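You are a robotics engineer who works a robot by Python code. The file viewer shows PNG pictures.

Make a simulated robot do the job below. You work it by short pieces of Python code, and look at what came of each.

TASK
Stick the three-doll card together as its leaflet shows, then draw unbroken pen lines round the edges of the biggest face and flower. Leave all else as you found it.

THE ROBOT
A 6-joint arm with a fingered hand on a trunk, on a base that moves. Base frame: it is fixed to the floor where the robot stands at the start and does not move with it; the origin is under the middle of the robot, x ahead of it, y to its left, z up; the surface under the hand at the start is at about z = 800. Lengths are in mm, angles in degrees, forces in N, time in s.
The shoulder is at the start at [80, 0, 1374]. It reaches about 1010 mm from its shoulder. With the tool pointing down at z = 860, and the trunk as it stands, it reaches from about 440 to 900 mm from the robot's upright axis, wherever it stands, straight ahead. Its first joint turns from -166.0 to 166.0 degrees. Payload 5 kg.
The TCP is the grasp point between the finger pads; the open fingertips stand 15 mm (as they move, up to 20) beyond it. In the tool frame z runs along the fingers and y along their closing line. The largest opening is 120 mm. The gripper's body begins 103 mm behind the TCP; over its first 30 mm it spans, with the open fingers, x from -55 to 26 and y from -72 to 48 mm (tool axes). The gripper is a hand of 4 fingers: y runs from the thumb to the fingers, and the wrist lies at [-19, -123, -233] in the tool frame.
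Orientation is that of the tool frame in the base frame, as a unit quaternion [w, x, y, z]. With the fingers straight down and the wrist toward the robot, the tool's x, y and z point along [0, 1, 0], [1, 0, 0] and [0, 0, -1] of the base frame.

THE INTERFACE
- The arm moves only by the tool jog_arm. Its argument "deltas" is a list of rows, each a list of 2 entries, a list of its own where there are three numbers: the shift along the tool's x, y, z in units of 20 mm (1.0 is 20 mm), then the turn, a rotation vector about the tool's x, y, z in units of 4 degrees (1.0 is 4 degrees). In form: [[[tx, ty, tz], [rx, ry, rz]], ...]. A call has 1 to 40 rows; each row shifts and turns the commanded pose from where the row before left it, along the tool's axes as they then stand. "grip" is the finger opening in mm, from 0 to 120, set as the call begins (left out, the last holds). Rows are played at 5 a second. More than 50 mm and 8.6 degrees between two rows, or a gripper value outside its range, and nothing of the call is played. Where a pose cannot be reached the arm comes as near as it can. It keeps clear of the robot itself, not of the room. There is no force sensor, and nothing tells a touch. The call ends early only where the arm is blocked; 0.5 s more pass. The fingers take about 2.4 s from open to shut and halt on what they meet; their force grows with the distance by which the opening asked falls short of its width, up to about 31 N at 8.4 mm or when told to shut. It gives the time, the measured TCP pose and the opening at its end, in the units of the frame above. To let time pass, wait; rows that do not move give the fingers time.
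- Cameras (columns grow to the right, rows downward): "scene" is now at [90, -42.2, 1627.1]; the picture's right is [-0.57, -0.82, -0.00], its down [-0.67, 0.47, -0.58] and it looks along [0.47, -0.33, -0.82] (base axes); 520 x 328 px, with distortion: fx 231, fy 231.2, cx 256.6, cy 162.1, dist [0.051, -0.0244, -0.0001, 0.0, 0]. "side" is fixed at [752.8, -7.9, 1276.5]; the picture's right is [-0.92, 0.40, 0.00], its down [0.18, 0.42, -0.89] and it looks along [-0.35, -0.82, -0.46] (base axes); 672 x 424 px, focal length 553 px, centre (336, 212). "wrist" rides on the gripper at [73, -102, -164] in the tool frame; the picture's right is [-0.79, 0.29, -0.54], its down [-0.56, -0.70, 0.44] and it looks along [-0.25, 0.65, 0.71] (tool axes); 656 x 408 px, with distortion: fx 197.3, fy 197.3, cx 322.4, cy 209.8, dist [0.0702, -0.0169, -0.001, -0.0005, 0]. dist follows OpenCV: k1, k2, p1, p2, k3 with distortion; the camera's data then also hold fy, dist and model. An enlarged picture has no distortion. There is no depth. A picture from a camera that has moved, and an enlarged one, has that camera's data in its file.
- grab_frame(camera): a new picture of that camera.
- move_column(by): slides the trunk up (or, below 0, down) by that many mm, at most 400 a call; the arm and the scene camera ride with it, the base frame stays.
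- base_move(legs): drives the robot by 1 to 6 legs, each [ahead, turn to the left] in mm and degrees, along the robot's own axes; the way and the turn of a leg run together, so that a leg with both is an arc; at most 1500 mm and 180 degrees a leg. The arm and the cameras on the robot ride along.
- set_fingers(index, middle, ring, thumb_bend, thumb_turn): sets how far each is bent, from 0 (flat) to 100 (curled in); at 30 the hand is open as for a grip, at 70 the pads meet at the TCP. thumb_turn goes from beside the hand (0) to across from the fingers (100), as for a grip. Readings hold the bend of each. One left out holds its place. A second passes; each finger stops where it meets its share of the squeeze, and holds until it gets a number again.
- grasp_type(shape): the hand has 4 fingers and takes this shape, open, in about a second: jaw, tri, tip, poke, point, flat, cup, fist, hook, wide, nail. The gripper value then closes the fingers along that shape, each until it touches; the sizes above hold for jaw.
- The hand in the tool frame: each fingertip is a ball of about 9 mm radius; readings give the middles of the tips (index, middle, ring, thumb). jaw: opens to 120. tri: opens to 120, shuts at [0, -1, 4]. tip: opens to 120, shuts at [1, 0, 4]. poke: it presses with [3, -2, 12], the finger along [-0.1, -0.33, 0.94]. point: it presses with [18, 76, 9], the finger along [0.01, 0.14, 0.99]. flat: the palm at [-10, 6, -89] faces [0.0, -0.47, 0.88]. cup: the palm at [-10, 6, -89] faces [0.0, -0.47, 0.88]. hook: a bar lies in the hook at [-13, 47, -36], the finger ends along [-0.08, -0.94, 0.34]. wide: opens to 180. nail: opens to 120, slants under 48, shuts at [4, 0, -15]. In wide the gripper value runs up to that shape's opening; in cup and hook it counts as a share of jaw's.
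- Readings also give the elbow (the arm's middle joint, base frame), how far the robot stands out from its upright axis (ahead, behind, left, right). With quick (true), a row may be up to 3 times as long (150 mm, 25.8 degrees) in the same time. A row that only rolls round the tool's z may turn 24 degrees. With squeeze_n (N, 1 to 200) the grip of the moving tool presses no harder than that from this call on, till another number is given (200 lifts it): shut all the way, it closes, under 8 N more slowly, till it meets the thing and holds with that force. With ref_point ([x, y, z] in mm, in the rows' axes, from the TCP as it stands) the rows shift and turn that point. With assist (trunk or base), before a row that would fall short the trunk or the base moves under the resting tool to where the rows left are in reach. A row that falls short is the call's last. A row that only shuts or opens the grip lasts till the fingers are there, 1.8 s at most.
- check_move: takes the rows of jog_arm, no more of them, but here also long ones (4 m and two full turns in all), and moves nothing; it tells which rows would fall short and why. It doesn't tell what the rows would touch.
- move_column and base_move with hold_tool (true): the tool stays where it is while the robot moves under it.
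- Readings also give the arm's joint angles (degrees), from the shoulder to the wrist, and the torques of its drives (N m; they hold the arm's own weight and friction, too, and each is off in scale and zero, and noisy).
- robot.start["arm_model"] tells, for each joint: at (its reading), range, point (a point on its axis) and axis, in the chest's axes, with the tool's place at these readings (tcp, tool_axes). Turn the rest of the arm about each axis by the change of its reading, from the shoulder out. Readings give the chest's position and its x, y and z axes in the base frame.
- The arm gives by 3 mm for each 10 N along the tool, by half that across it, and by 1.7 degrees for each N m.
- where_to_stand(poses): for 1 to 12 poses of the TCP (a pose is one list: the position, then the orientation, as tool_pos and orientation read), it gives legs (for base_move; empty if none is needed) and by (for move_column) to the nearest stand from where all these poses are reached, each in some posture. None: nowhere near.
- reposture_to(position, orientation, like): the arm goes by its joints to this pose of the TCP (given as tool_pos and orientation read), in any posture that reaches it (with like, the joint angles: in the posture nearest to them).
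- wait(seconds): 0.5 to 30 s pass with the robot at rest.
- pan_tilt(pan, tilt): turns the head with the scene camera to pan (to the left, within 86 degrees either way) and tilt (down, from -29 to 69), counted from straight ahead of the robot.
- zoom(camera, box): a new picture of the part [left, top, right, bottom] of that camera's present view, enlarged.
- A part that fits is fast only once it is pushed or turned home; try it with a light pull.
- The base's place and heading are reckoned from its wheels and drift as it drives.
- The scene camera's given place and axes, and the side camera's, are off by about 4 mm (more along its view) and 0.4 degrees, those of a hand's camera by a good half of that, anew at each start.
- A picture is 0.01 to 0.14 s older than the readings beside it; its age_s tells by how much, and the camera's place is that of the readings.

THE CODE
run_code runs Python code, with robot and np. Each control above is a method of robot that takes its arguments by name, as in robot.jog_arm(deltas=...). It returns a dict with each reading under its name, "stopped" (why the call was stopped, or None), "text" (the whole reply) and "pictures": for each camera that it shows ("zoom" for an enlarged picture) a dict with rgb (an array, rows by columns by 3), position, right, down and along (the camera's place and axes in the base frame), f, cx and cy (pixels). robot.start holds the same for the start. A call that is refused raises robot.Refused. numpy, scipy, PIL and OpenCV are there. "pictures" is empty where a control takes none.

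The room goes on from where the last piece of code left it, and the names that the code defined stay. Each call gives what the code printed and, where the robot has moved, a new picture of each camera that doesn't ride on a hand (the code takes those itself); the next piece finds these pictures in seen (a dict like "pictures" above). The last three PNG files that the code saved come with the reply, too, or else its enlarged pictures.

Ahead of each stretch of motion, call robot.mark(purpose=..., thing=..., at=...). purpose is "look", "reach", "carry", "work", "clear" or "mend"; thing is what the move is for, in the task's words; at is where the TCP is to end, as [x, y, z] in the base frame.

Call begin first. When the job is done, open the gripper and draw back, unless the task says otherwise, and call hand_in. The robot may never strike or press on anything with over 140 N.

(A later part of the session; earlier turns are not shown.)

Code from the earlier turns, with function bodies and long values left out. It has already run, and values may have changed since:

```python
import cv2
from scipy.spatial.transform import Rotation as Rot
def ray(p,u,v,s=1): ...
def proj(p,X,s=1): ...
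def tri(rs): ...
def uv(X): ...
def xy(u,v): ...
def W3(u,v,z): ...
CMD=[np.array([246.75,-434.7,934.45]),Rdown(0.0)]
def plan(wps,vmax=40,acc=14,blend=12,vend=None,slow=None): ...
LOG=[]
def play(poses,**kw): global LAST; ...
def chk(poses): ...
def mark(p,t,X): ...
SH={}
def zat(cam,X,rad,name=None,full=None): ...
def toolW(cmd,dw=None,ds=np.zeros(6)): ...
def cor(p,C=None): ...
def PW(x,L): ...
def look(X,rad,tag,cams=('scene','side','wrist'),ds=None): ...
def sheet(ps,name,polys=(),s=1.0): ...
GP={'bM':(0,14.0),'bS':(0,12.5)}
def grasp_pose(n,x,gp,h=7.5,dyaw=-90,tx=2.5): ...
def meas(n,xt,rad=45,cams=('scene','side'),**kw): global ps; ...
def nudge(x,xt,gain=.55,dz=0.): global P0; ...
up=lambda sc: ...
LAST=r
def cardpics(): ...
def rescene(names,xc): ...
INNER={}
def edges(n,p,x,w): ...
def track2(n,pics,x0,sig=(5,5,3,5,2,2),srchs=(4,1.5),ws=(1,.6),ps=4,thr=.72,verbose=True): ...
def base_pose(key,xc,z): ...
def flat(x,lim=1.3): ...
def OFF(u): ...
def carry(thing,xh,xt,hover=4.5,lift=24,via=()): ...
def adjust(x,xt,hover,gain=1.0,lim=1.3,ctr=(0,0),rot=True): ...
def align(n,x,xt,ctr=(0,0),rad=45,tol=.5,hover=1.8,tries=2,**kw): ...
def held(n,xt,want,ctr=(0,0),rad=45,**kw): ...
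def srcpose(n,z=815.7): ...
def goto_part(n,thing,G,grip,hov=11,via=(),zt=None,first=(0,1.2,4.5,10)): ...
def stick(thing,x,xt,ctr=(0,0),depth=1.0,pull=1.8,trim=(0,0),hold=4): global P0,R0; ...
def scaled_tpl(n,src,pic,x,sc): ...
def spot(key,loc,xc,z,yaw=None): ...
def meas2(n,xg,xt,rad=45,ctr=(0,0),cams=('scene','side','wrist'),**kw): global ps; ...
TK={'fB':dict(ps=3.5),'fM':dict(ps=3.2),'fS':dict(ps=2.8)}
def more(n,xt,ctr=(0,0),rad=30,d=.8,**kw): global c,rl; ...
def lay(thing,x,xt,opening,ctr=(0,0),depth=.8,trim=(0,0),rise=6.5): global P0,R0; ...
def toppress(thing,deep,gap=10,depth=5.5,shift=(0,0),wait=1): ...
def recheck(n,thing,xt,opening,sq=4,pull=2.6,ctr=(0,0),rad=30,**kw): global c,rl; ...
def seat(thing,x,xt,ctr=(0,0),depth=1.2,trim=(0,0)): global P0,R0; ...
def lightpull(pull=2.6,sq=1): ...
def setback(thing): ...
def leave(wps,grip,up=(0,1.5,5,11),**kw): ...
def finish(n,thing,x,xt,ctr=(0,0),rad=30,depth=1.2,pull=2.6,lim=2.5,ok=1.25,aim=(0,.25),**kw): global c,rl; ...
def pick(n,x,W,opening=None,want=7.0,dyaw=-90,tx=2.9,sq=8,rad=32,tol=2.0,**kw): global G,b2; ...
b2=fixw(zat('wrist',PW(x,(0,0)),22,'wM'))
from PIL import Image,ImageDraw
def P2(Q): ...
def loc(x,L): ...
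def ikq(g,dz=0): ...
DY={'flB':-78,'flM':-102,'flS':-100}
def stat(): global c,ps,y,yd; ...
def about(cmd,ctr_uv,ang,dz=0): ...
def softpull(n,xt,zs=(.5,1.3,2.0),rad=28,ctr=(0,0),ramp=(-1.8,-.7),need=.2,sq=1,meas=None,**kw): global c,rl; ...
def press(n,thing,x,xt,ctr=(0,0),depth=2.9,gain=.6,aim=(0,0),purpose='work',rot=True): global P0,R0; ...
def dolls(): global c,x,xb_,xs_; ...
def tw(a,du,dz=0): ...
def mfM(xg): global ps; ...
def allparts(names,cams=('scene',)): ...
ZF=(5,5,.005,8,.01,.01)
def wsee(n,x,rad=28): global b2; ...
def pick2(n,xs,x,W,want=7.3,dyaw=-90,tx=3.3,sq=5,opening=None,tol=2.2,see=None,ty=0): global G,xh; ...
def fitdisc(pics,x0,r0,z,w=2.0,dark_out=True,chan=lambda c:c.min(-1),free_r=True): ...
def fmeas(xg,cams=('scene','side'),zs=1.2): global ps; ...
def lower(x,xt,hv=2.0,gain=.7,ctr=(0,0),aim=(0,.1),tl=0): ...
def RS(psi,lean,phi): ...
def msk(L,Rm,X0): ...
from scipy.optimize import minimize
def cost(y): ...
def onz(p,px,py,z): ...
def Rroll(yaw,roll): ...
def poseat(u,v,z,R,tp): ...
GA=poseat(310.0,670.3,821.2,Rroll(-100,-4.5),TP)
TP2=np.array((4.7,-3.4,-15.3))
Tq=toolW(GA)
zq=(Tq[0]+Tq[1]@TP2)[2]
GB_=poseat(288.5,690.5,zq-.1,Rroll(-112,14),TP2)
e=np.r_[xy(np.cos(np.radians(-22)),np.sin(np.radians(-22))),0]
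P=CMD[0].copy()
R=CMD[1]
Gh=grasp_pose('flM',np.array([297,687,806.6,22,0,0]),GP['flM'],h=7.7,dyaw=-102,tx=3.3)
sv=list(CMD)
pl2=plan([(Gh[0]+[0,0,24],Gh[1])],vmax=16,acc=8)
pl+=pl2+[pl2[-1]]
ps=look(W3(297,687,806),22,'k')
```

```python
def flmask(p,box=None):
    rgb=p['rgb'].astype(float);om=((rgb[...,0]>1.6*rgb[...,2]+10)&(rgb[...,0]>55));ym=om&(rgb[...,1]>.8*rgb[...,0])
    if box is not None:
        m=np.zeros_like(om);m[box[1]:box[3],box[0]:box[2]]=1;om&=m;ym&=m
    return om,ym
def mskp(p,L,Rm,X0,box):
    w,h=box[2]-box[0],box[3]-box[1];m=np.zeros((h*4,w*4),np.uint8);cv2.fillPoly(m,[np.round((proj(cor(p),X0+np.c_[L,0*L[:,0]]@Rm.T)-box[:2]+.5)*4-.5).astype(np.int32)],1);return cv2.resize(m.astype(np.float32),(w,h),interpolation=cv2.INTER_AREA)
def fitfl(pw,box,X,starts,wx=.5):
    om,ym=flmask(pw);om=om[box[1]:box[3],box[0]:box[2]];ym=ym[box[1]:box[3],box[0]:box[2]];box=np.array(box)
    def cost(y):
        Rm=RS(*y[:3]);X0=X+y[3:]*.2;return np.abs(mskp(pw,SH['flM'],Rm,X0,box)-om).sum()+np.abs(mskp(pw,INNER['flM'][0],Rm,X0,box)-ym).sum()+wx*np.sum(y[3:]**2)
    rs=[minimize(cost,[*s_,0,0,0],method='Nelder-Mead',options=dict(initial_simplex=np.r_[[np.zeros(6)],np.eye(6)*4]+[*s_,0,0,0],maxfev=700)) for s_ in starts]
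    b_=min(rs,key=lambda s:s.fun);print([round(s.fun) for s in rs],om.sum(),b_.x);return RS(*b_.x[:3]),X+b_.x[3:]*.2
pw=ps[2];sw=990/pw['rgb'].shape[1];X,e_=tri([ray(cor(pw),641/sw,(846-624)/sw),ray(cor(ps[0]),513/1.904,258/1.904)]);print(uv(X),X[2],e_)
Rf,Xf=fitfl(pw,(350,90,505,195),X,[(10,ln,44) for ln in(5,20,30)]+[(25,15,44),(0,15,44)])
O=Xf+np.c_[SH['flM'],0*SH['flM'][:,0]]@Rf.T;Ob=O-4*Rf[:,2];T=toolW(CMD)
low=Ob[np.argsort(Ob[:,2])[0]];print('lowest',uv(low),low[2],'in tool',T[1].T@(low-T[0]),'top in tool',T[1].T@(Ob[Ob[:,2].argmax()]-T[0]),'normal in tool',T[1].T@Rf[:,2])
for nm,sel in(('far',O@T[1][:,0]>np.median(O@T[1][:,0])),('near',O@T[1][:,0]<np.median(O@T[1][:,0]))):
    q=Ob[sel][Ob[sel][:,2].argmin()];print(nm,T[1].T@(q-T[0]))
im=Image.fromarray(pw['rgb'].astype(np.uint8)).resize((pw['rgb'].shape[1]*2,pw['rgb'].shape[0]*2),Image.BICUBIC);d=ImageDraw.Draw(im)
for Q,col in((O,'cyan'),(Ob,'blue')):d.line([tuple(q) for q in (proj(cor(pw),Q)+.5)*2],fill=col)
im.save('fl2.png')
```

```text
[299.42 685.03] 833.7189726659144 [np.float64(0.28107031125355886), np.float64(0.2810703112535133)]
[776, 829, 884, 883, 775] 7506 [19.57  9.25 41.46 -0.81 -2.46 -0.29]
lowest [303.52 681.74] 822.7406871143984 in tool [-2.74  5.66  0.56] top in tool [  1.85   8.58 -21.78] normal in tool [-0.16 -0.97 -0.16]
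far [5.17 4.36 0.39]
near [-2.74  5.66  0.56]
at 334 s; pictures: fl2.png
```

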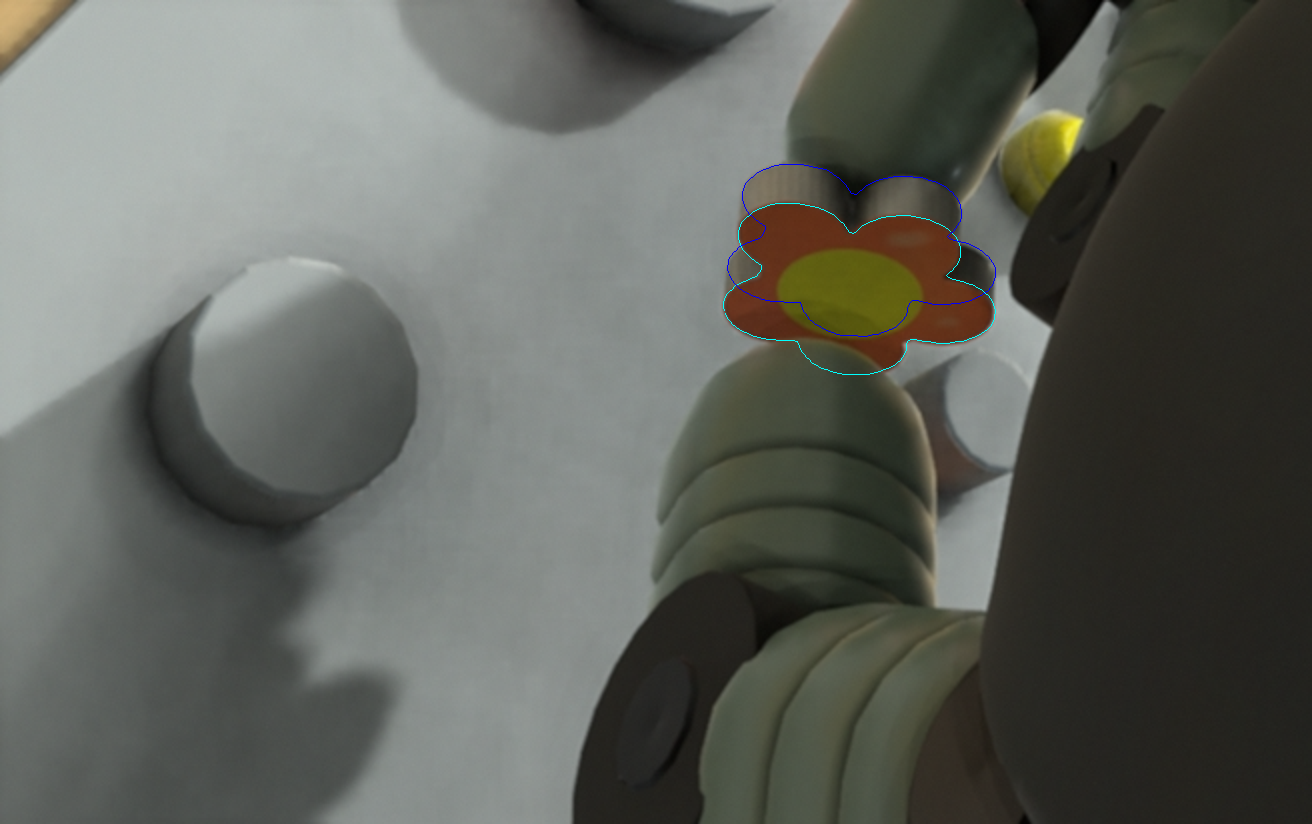

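```python
Rp=Rroll(-121,10);GPl=poseat(289,687.5,802.4,Rp,(1.2,5,.5));print(ikq(GPl),ikq(GPl,15))
mark('mend','middle flower',GPl[0]);e=np.r_[xy(np.cos(np.radians(-24)),np.sin(np.radians(-24))),0]
B=GPl[0].copy();B[2]=CMD[0][2]-4
pl=plan([(B,GPl[1]),(GPl[0]+[0,0,.5],GPl[1])],vmax=22,acc=8,blend=4,slow=(4,2.5))
pl+=[(GPl[0]+e*a+[0,0,d],GPl[1]) for a,d in((0,-1),(.5,-2.2),(1.8,-2.8),(3.3,-2.8),(4.5,-2.8),(4.5,-2.8))]
chk(pl);r=play(pl);print(r['joint torques'])
Tq=toolW(CMD);Xw=Tq[0]+Tq[1]@(T[1].T@(Xf-T[0]));Ow=Tq[0]+(O-T[0])@T[1]@Tq[1].T
ps=look(Xw,20,'k');sheet(ps,'a.png',[(Ow,(0,255,255))],1.5)
```

```text
(array([  39.,   51.,    0.,   53.,  -28., -107.,   93.]), np.float64(0.0)) (array([  39.,   51.,    0.,   55.,  -28., -109.,   92.]), np.float64(0.0))
17 rows: every row is in reach
fingertips at the last pose, as now bent (base frame): [[543.0, -515.0, 813.0], [542.0, -494.0, 856.0], [530.0, -476.0, 866.0], [566.0, -493.0, 820.0]]
t 337.8 stop None uvz [288.  690.7] 801.9 yaw -120.27 err uvz [-1.25  4.61] -0.33 rot [-0.29  0.32  0.58] gap 12.4 tips [4.6, 15.2, -14.4] [2.5, -17.8, -17.0] chest 1239.4 j6 -106.2
[3.02, 30.45, 0.22, 6.39, -2.32, -1.08, -0.07]
at 338 s; pictures: scene, side, a.png
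```

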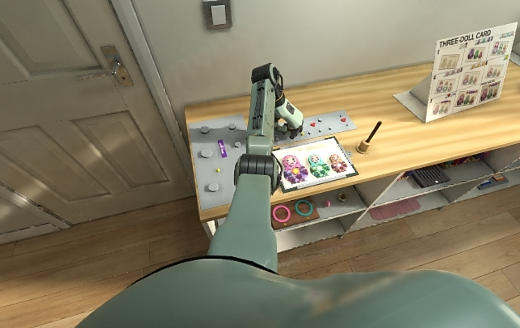

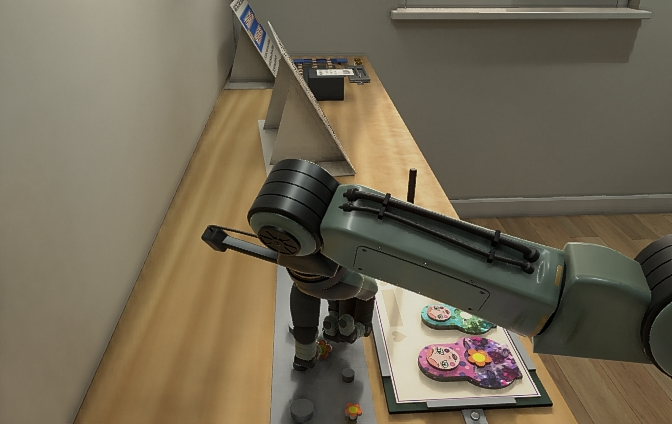

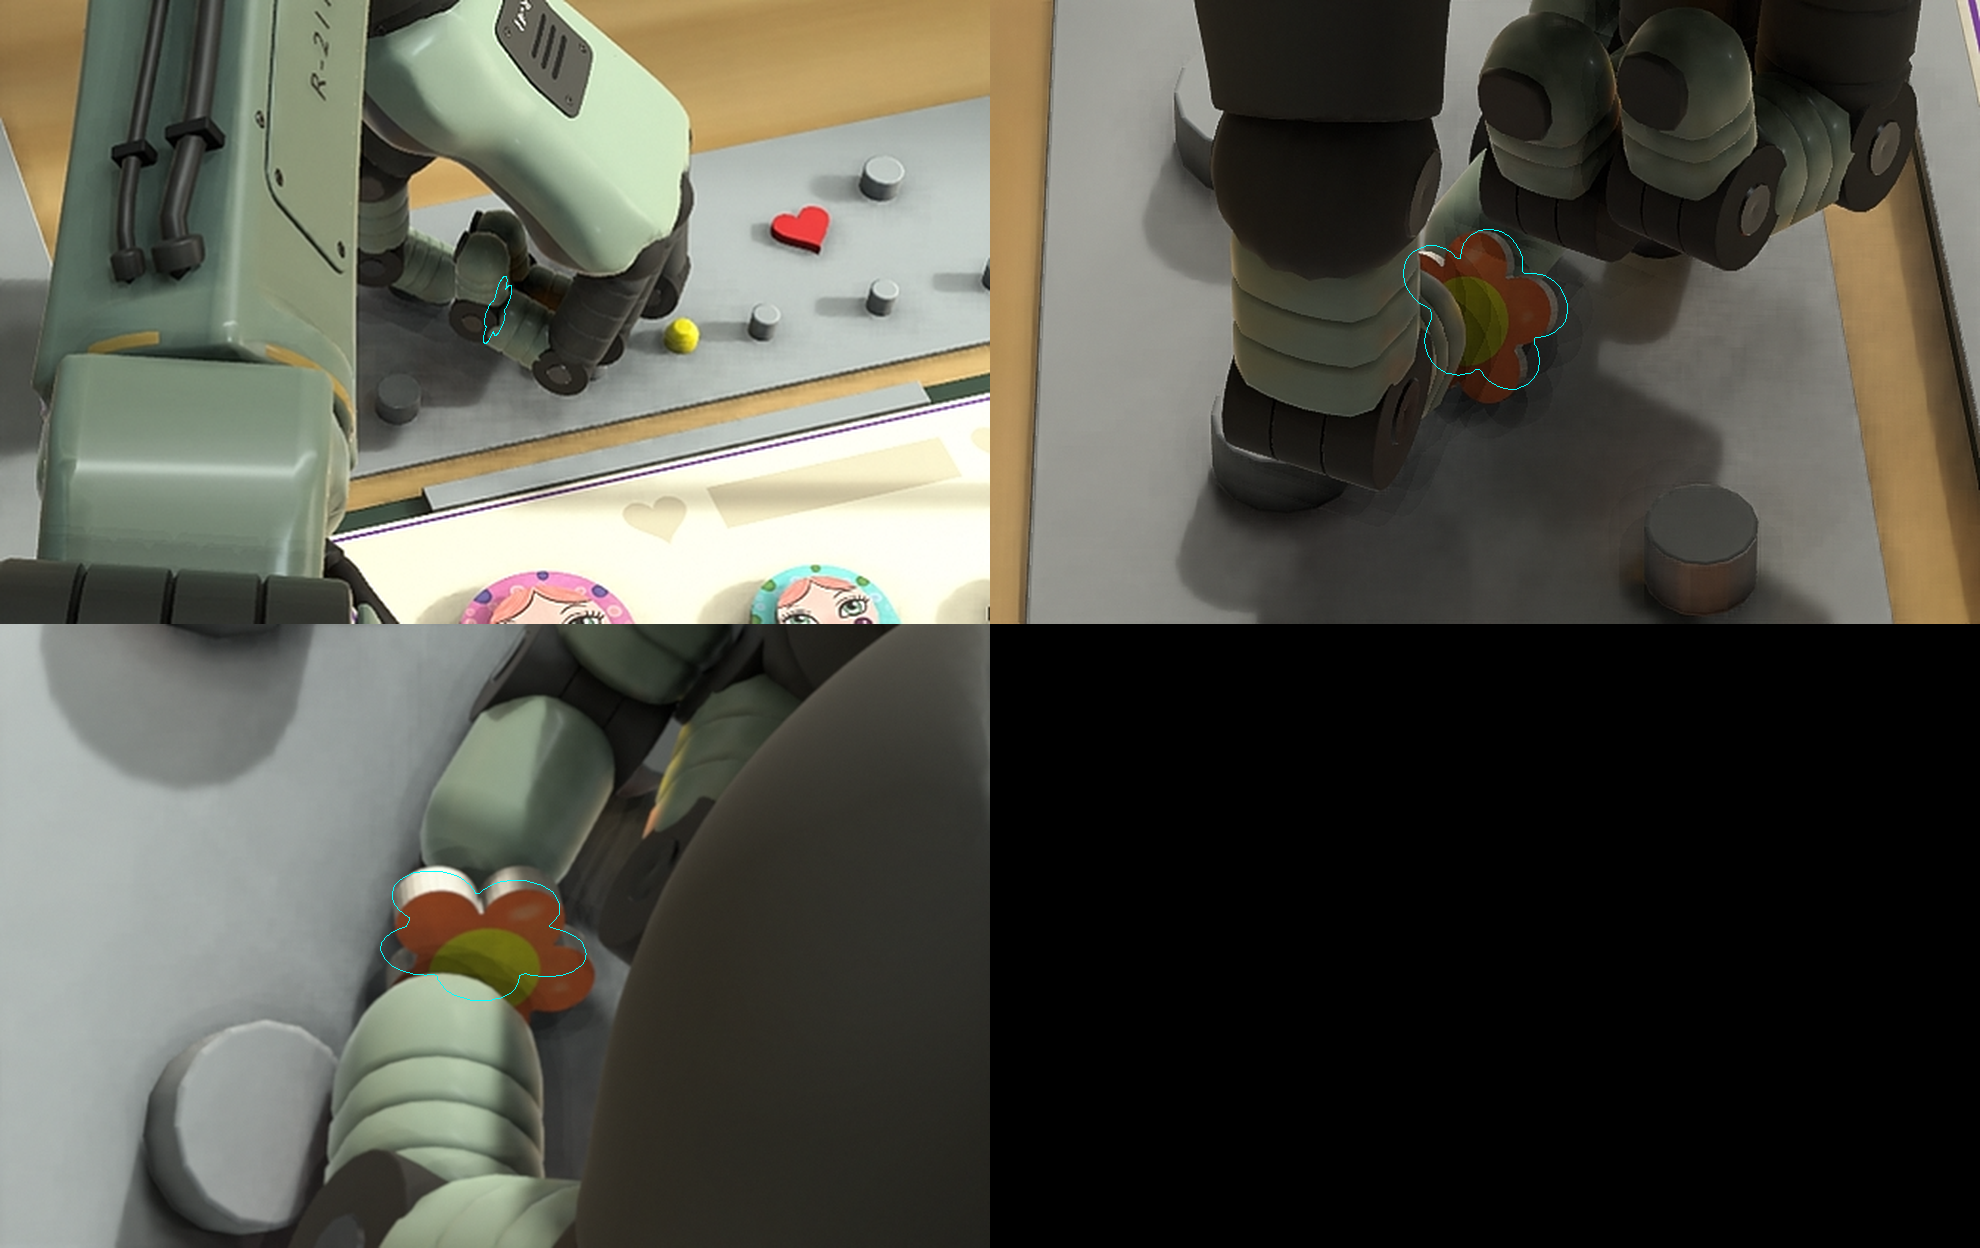

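```python
pl=[(GPl[0]+e*a+[0,0,d],GPl[1]) for a,d in((6,-2),(8.5,-.8),(11,.8),(13.5,3),(15,7),(15,12),(15,12))]
r=play(pl);print(r['joint torques'])
ps=look(W3(299,683,810),20,'k');sheet(ps,'a.png',[],1.5)
```

```text
t 339.4 stop None uvz [297.37 683.6 ] 814.4 yaw -120.81 err uvz [-1.47  1.77] -2.63 rot [0.11 0.31 0.09] gap 16.4 tips [5.0, 16.8, -13.8] [2.5, -17.8, -17.0] chest 1239.4 j6 -107.9
[0.91, 37.09, -0.15, 10.19, -1.36, 0.07, 0.05]
at 339 s; pictures: scene, side, a.png
```

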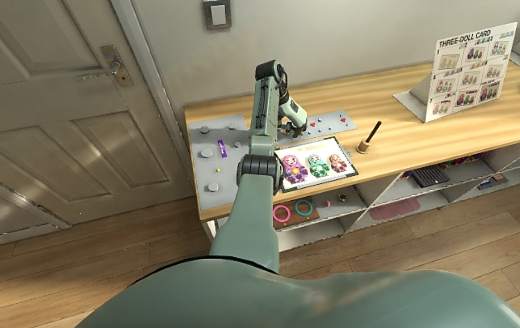

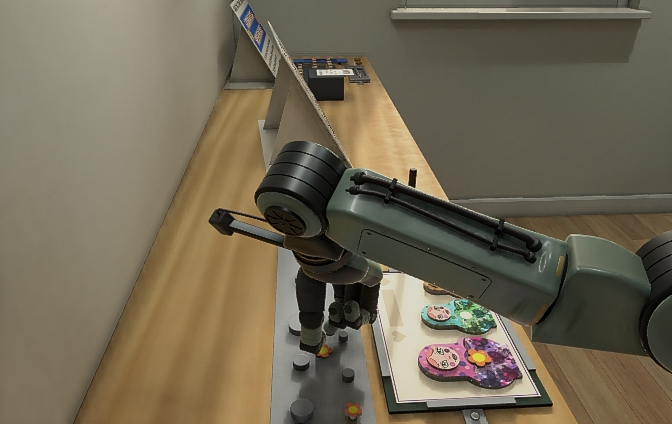

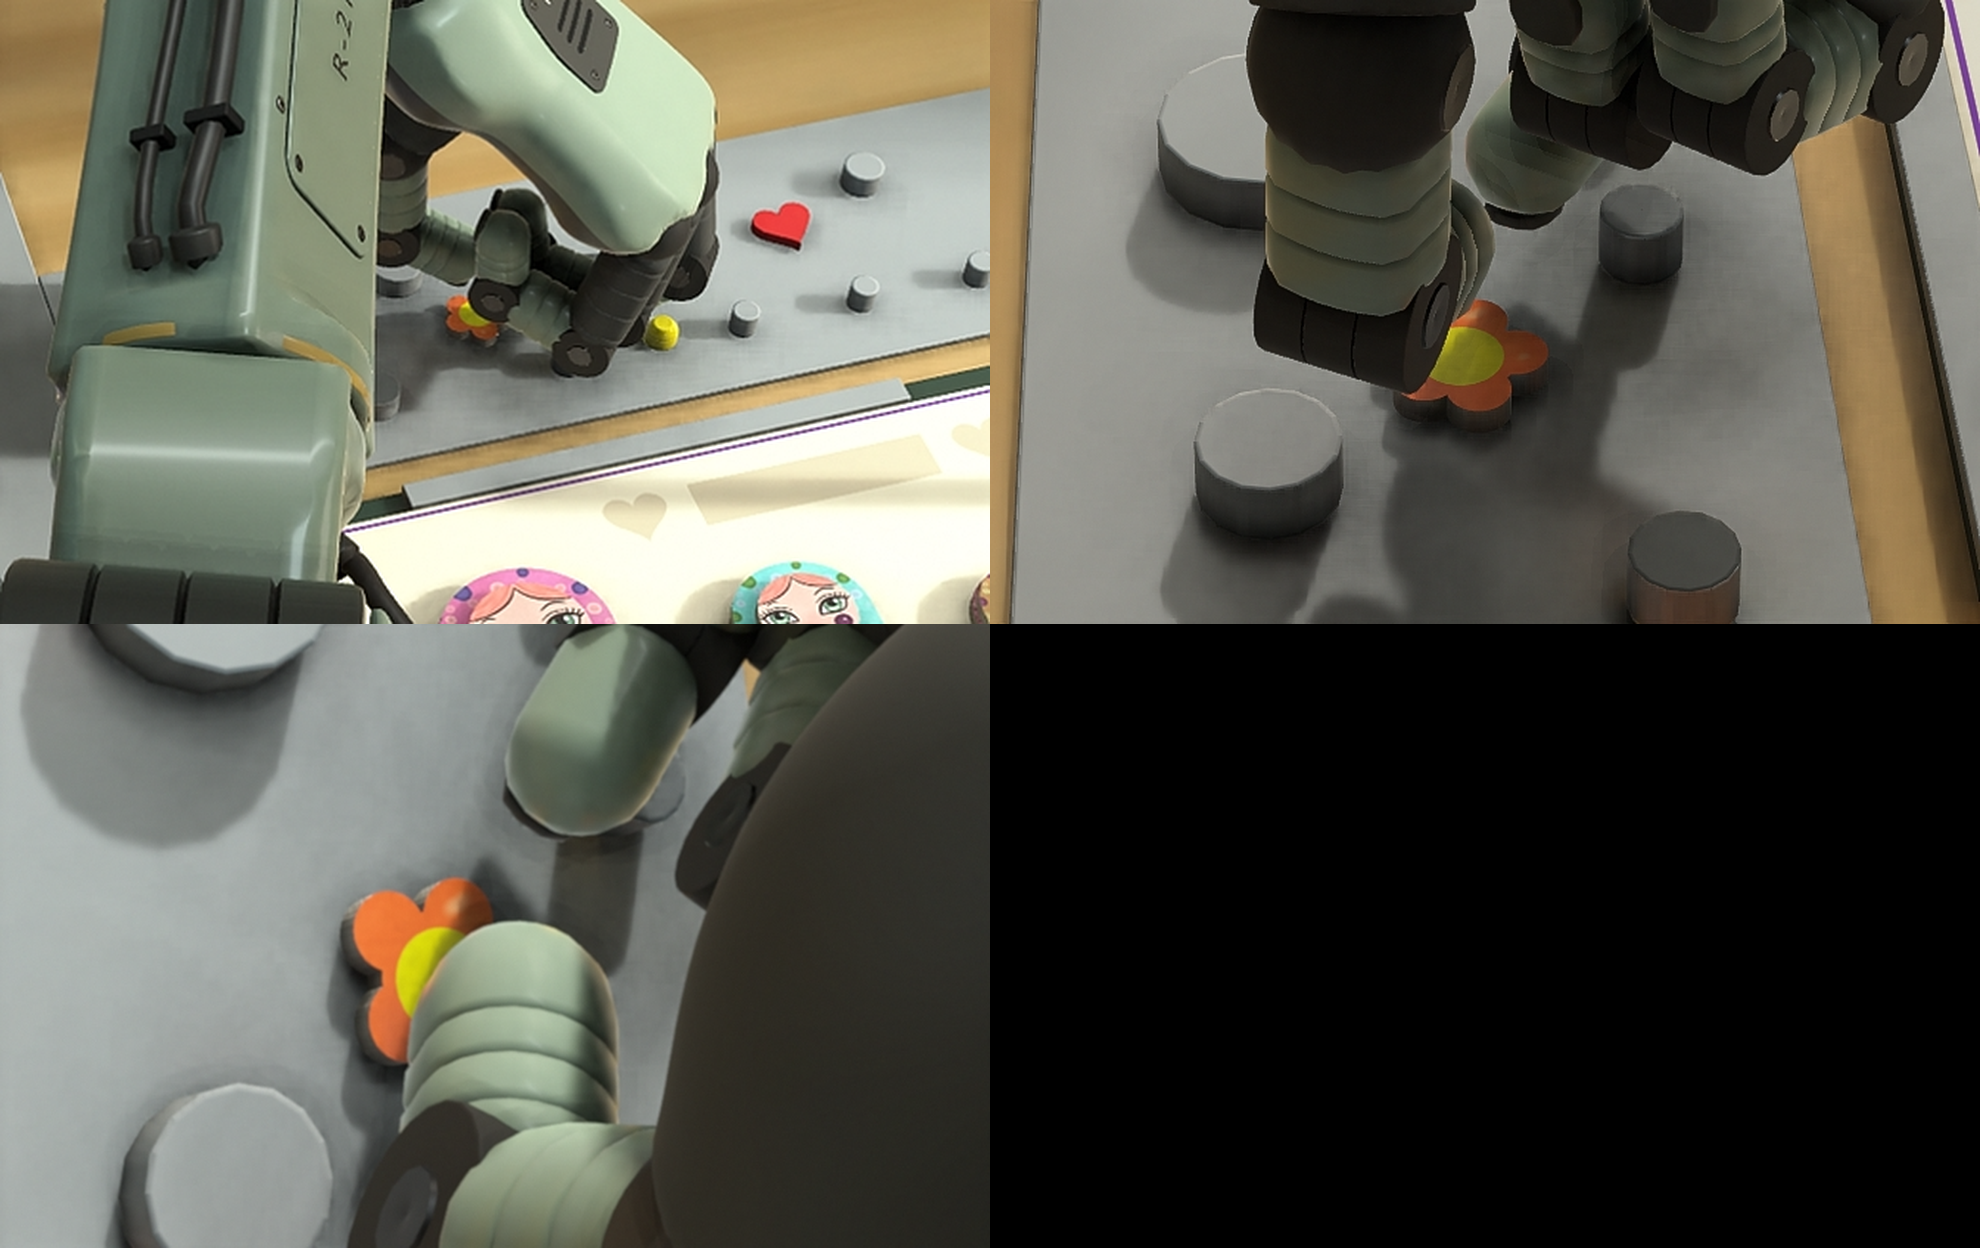

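```python
n='flM';c0_=onz(ps[1],(1470-990)/1.473,356/1.473,806.5);print(c0_)
for yw in(10,18,26):
    y=track2(n,ps[:2],[*c0_,806.5,yw,0,0],sig=(5,5,.02,10,.01,.01),srchs=(),ws=(2.2,1.5),verbose=False);y=track2(n,ps[:2],y,sig=(5,5,1,10,.01,.01),**TK[n])
xs=y.copy();sheet(ps,'a.png',[(PW(xs,SH[n]),(0,255,255))],1.5)
POSTS=[(247.5,658.5,7.4),(318.8,659.5,6.6),(273.1,714,10.1),(343,714,15.6)]
for dy in(-110,-106,-102,-98):
    d=np.radians(xs[3]+dy+90);e=np.array([np.cos(d),np.sin(d)]);o=[]
    for pu,pv,pr in POSTS:
        q=np.array([pu,pv])-xs[:2];s=q@e;t=abs(q@[-e[1],e[0]]);o.append(round(np.hypot(t,max(0,-65-s,s-28))-pr-11,1))
    print(dy,o)
```

```text
[294.02 685.44]
flM pose [293.46 686.62 806.87  23.08   0.    -0.  ] n [] [118, 149] med res 0.07
flM pose [293.46 686.62 806.88  23.09   0.    -0.  ] n [] [117, 149] med res 0.07
flM pose [293.46 686.62 806.88  23.09   0.    -0.  ] n [] [118, 150] med res 0.07
-110 [np.float64(7.2), np.float64(10.8), np.float64(7.3), np.float64(7.1)]
-106 [np.float64(3.8), np.float64(12.4), np.float64(8.6), np.float64(5.7)]
-102 [np.float64(0.4), np.float64(13.9), np.float64(9.7), np.float64(4.5)]
-98 [np.float64(-3.2), np.float64(15.2), np.float64(10.6), np.float64(3.6)]
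at 339 s; pictures: a.png
```

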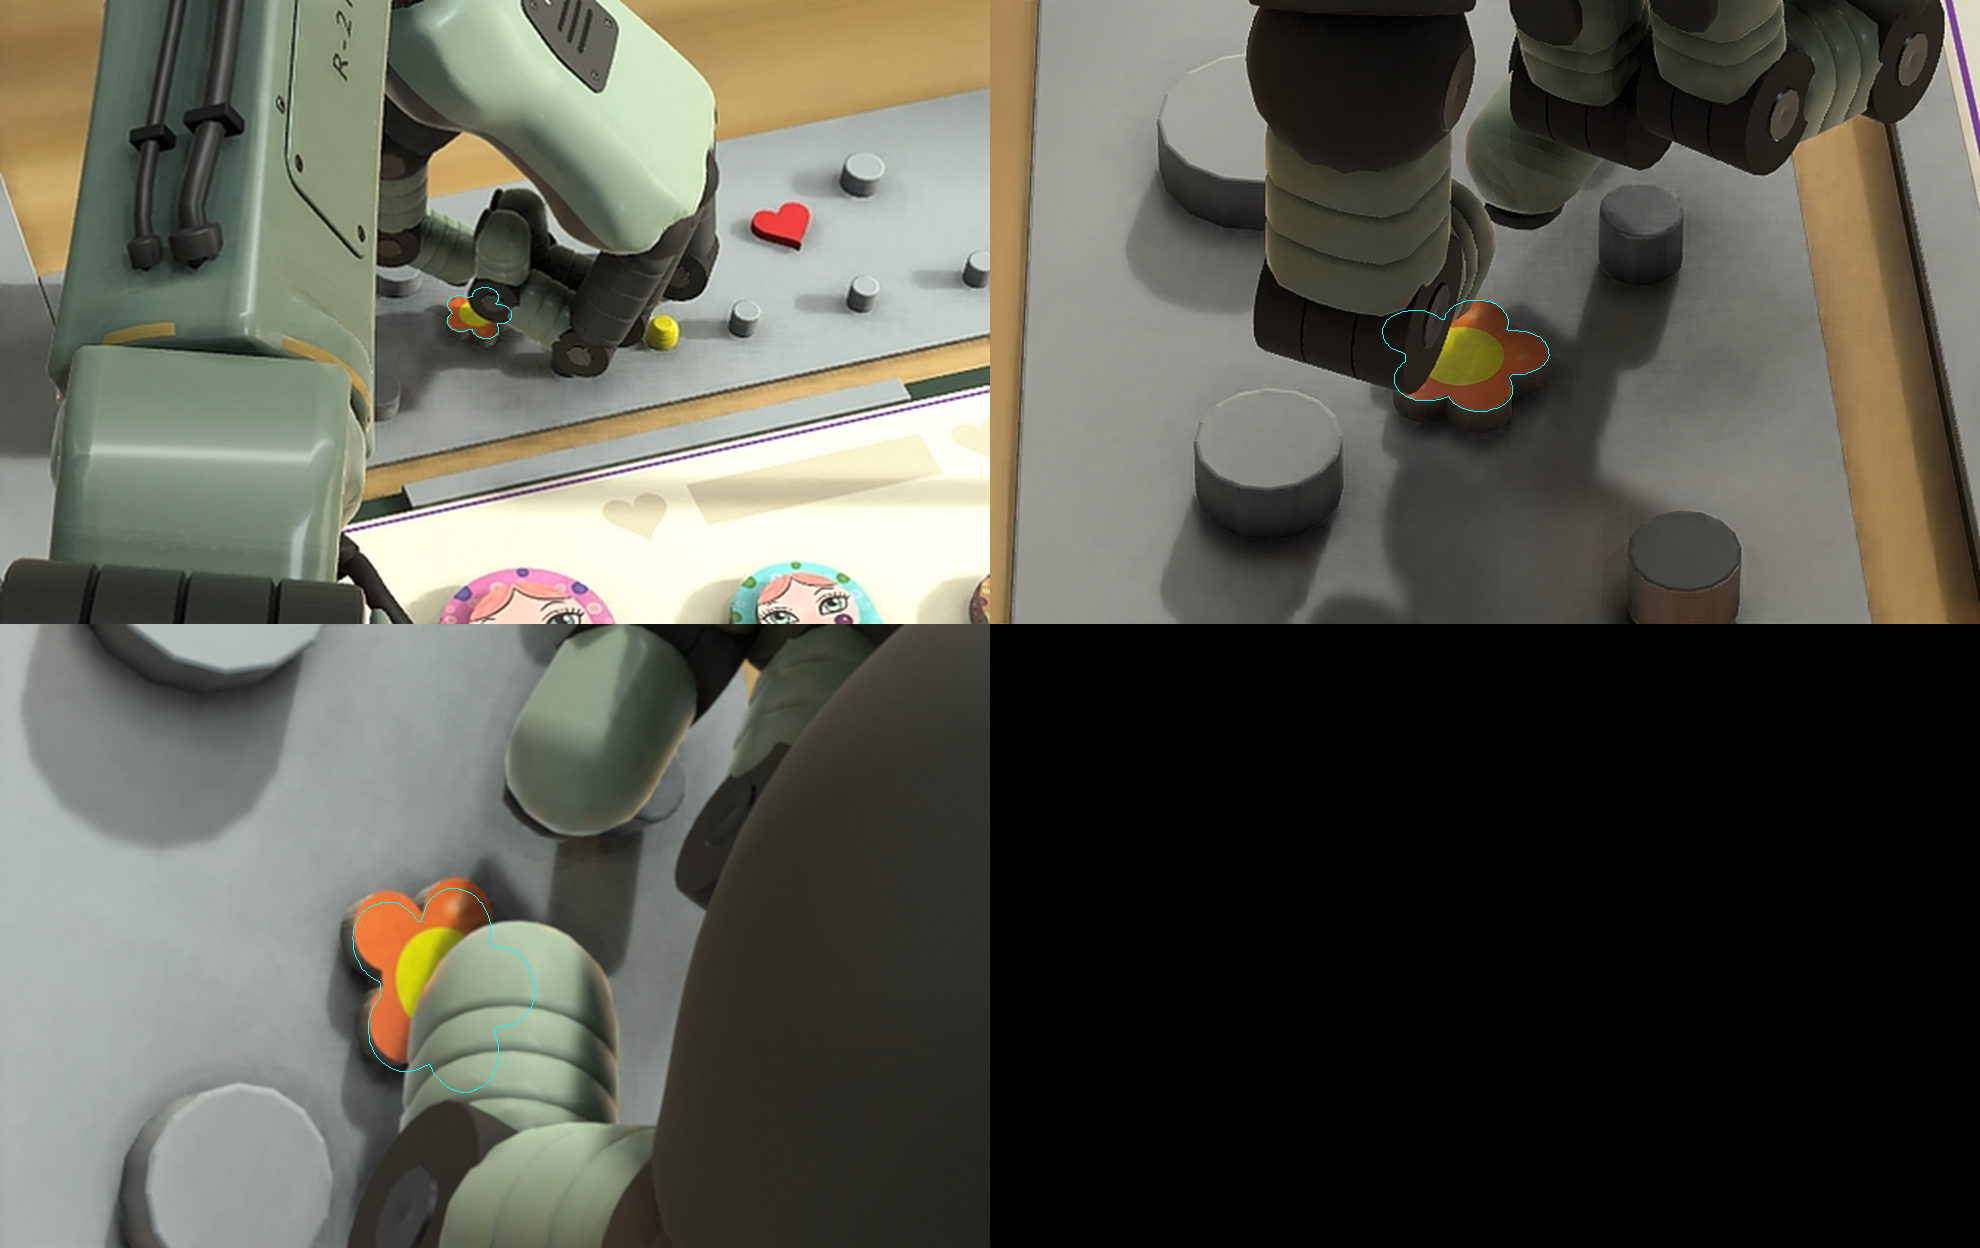

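```python
DY[n]=-105.5;xs[2]=806.75;G=grasp_pose(n,xs,GP[n],h=7.6,dyaw=DY[n],tx=3.3);mark('mend','middle flower',G[0])
pl=plan([(G[0]+[0,0,17],G[1]),(G[0]+[0,0,8],G[1])],vmax=20,acc=8,blend=3);pl.append(pl[-1]);chk(pl);play(pl,grip=23)
x=wsee(n,xs-[0,0,.3,0,0,0]);print(x-xs);sheet([b2,zat('side',PW(xs,(0,0)),20)],'a.png',[(PW(x,SH[n]),(0,255,255))],1.5)
```

```text
10 rows: every row is in reach
fingertips at the last pose, as now bent (base frame): [[550.0, -521.0, 821.0], [538.0, -497.0, 863.0], [518.0, -488.0, 872.0], [554.0, -487.0, 824.0]]
t 341.5 stop None uvz [294.12 683.21] 806.8 yaw -82.06 err uvz [-0.53  1.2 ] -1.85 rot [0.03 0.38 0.22] gap 23.9 tips [4.1, 21.5, -15.7] [2.6, -22.2, -17.6] chest 1240.0 j6 -93.5
flM pose [293.73 686.31 806.45  22.57   0.    -0.  ] n [] [171] med res 0.03
[ 0.27 -0.31 -0.3  -0.52  0.    0.  ]
at 342 s; pictures: scene, side, a.png
```

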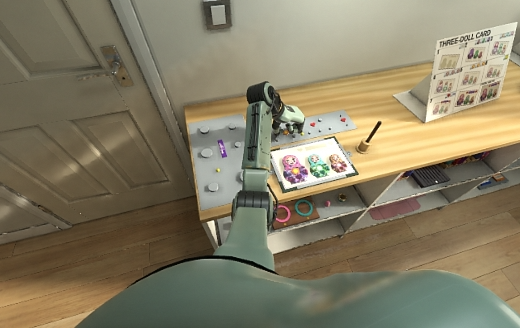

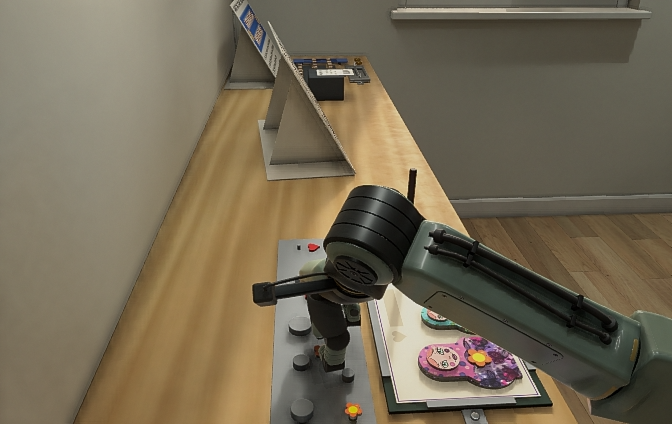

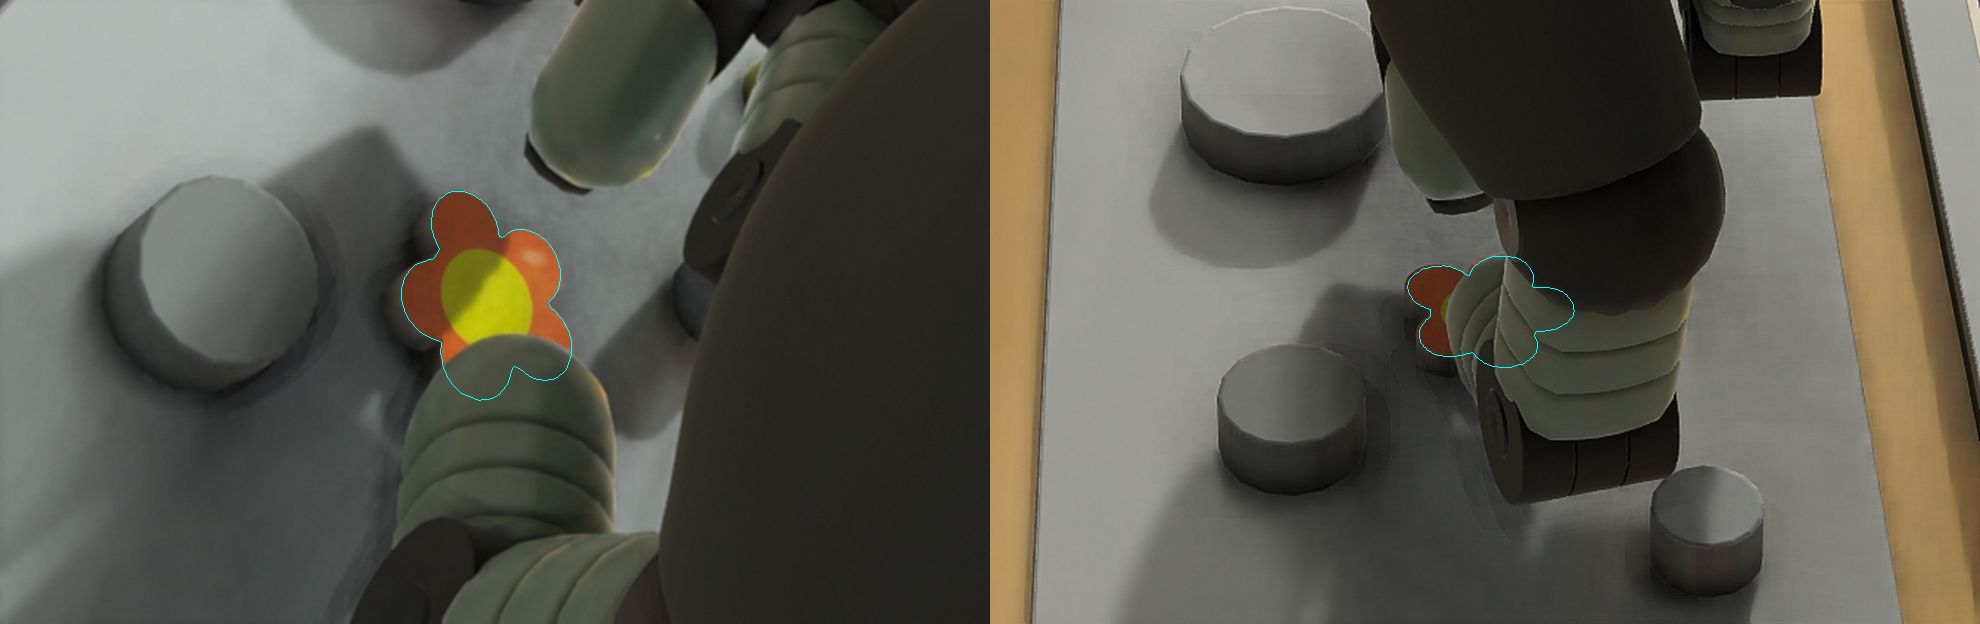

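```python
p=zat('side',PW(xs,(0,0)),20);q=onz(p,(1676-990)/1.473,470/1.473,818.5);print(q,np.hypot(*(q-[247.5,658.5]))-7.4)
if np.hypot(*(q-[247.5,658.5]))-7.4>1.5:
    xs[3]=22.8;xh=pick2(n,xs,x,23.0,want=7.5,dyaw=DY[n],sq=5,ty=-1,tx=3.2)
    sheet([b2],'a.png',[(PW(xh,SH[n]),(0,255,255))],1.5)
```

```text
[247.78 663.58] -2.3122151276238467
at 342 s; pictures: 1446_zoom.png
```

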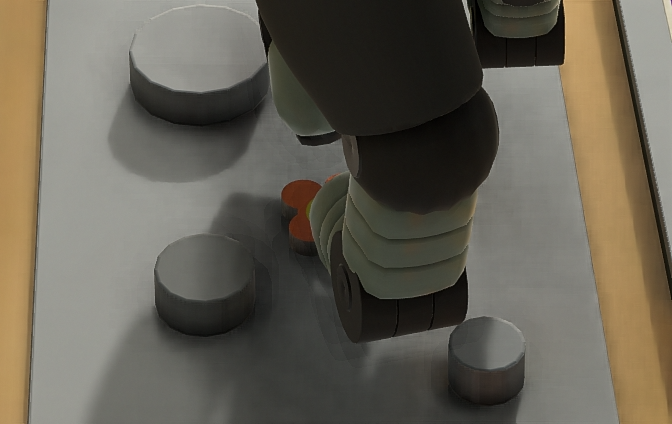

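```python
DY[n]=-110.5;a=np.radians(-20.5);e=np.array([np.cos(a),np.sin(a)]);l=np.array([-e[1],e[0]]);GP[n]=tuple(.1*e-1.2*l);xs[3]=22.8
G=grasp_pose(n,xs,GP[n],h=7.5,dyaw=DY[n],tx=3.2);play([(G[0]+[0,0,7.5],Rot.from_rotvec([0,0,np.radians(1.5)]).as_matrix()@G[1])])
xh=pick2(n,xs,x,23.4,want=7.5,dyaw=DY[n],sq=5,ty=-1,tx=3.2);print(LAST['joint torques'],LOG[-3][2]['joint torques'])
sheet([b2,zat('side',PW(xs,(0,0)),20)],'a.png',[(PW(xh,SH[n]),(0,255,255))],1.5)
```

```text
t 342.1 stop None uvz [294.85 682.93] 807.1 yaw -85.65 err uvz [0.18 1.71] -0.94 rot [0.14 0.26 0.43] gap 23.9 tips [4.1, 21.5, -15.7] [2.6, -22.2, -17.6] chest 1240.0 j6 -94.8
t 343.2 stop None uvz [294.75 683.22] 798.9 yaw -87.38 err uvz [-1.08  2.14] -1.65 rot [-0.07  0.4   0.19] gap 23.9 tips [4.1, 21.5, -15.7] [2.6, -22.2, -17.6] chest 1240.0 j6 -94.5
flM pose [293.89 686.18 806.75  22.21   0.     0.  ] n [] [187] med res 0.03
part in tool [ 2.94 -0.76 -7.5 ]
t 344.3 stop None uvz [295.26 683.29] 798.9 yaw -87.38 err uvz [-0.58  2.21] -1.65 rot [-0.07  0.4   0.19] gap 10.7 tips [5.7, 13.1, -14.7] [3.7, -16.8, -17.0] chest 1240.0 j6 -94.5
flM pose [292.81 688.3  806.75   7.46   0.     0.  ] n [] [30] med res 0.06
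held in tool [ 5.11 -2.07 -7.5 ]
Traceback (most recent call last):
  File "code172", line 3, in <module>
    xh=pick2(n,xs,x,23.4,want=7.5,dyaw=DY[n],sq=5,ty=-1,tx=3.2);print(LAST['joint torques'],LOG[-3][2]['joint torques'])
  File "code147", line 18, in pick2
    if abs(r['finger_gap']-(W-8.3))>tol:save(b2,'a.png',2);raise RuntimeError('odd gap')
                                                           ^^^^^^^^^^^^^^^^^^^^^^^^^^^^^
RuntimeError: odd gap
at 344 s; pictures: scene, side, a.png
```

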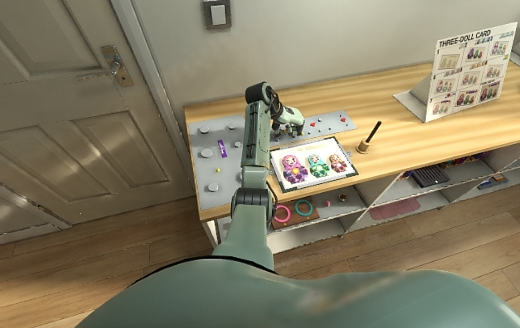

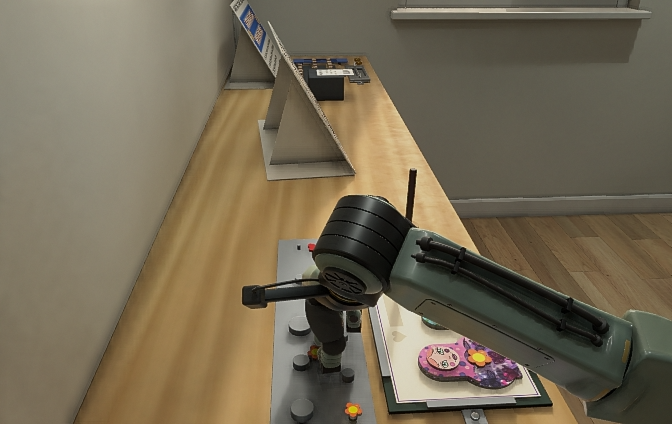

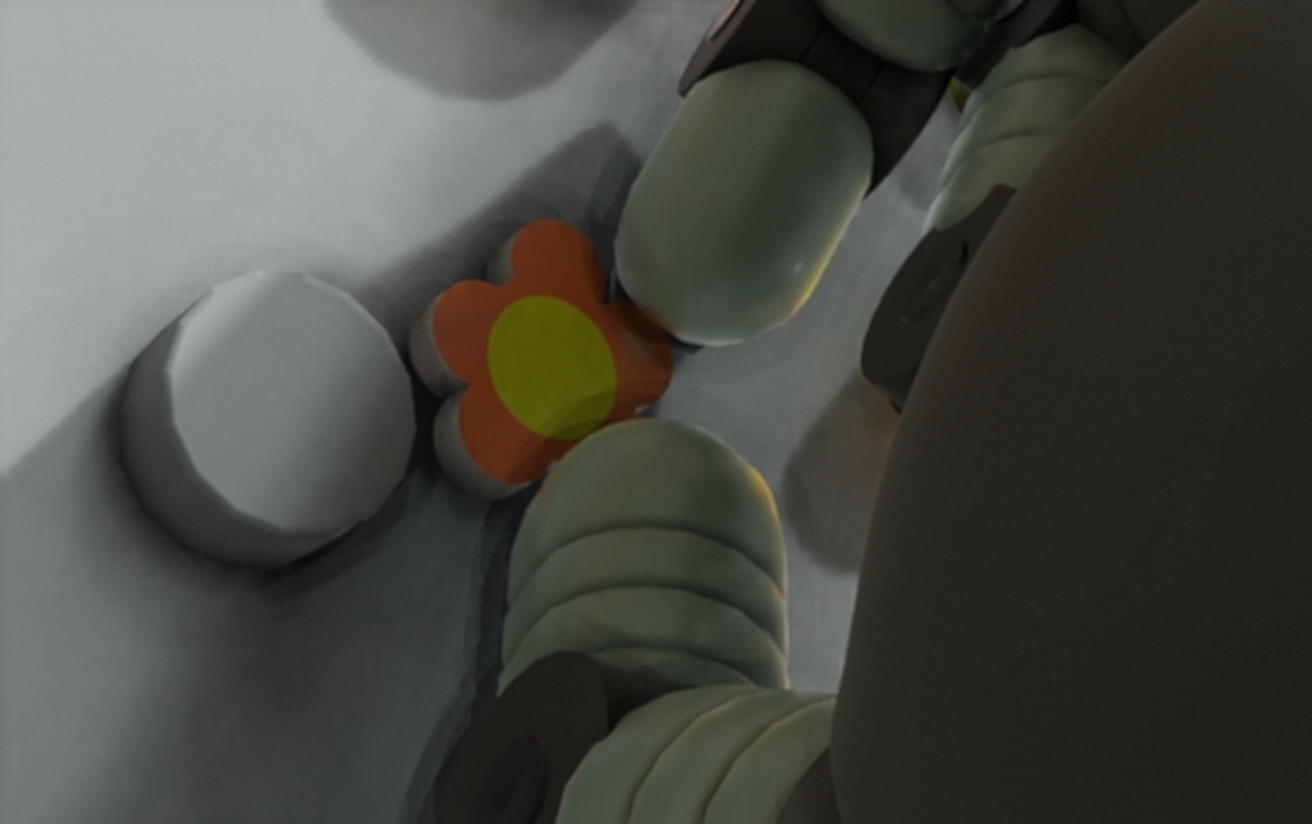

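```python
c0_=onz(b2,551/2,367/2,806.75);print(c0_)
res=[]
for yw in(14,22,30):
    y=track2(n,[b2],[*c0_,806.75,yw,0,0],sig=ZF,srchs=(),ws=(2.2,1.5),verbose=False);y=track2(n,[b2],y,sig=ZF,**TK[n]);res.append(y)
xh=res[1];T=toolW(CMD);Ot=(PW(xh,SH[n])-T[0])@T[1]
m=(Ot[:,0]>-.5)&(Ot[:,0]<9.5);print('index contact',Ot[m][Ot[m,1].argmax()],'thumb contact',Ot[m][Ot[m,1].argmin()],'centre',T[1].T@(PW(xh,(0,0))-T[0]))
im=Image.new('RGB',(700,700),'white');d=ImageDraw.Draw(im);d.line([(350+q[1]*15,450-q[0]*15) for q in Ot],fill='red',width=2)
for tp in(LAST['fingertips'][0],LAST['fingertips'][3]):
    d.ellipse([350+(tp[1]-9)*15,450-(tp[0]+9)*15,350+(tp[1]+9)*15,450-(tp[0]-9)*15],outline='green');s=-np.sign(tp[1]);d.line([(350+(tp[1]+5.85*s)*15,450-(tp[0]+k)*15) for k in(-5,5)],fill='black',width=3)
im.save('b.png');sheet([b2,zat('side',PW(xs,(0,0)),20)],'a.png',[(PW(xh,SH[n]),(0,255,255))],1.5);print(LAST['joint torques'])
```

```text
[291.49 694.48]
flM pose [291.63 694.3  806.75  -5.3    0.     0.  ] n [] [184] med res 0.04
flM pose [291.63 694.31 806.75  34.34   0.     0.  ] n [] [77] med res 0.06
flM pose [291.6  694.28 806.75  45.22   0.     0.  ] n [] [85] med res 0.08
index contact [ 9.28  8.99 -7.5 ] thumb contact [  8.97 -13.8   -7.5 ] centre [12.35 -2.78 -7.5 ]
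[0.5, 33.3, -0.39, 10.17, -1.31, 0.4, 0.03]
at 344 s; pictures: b.png, a.png
```

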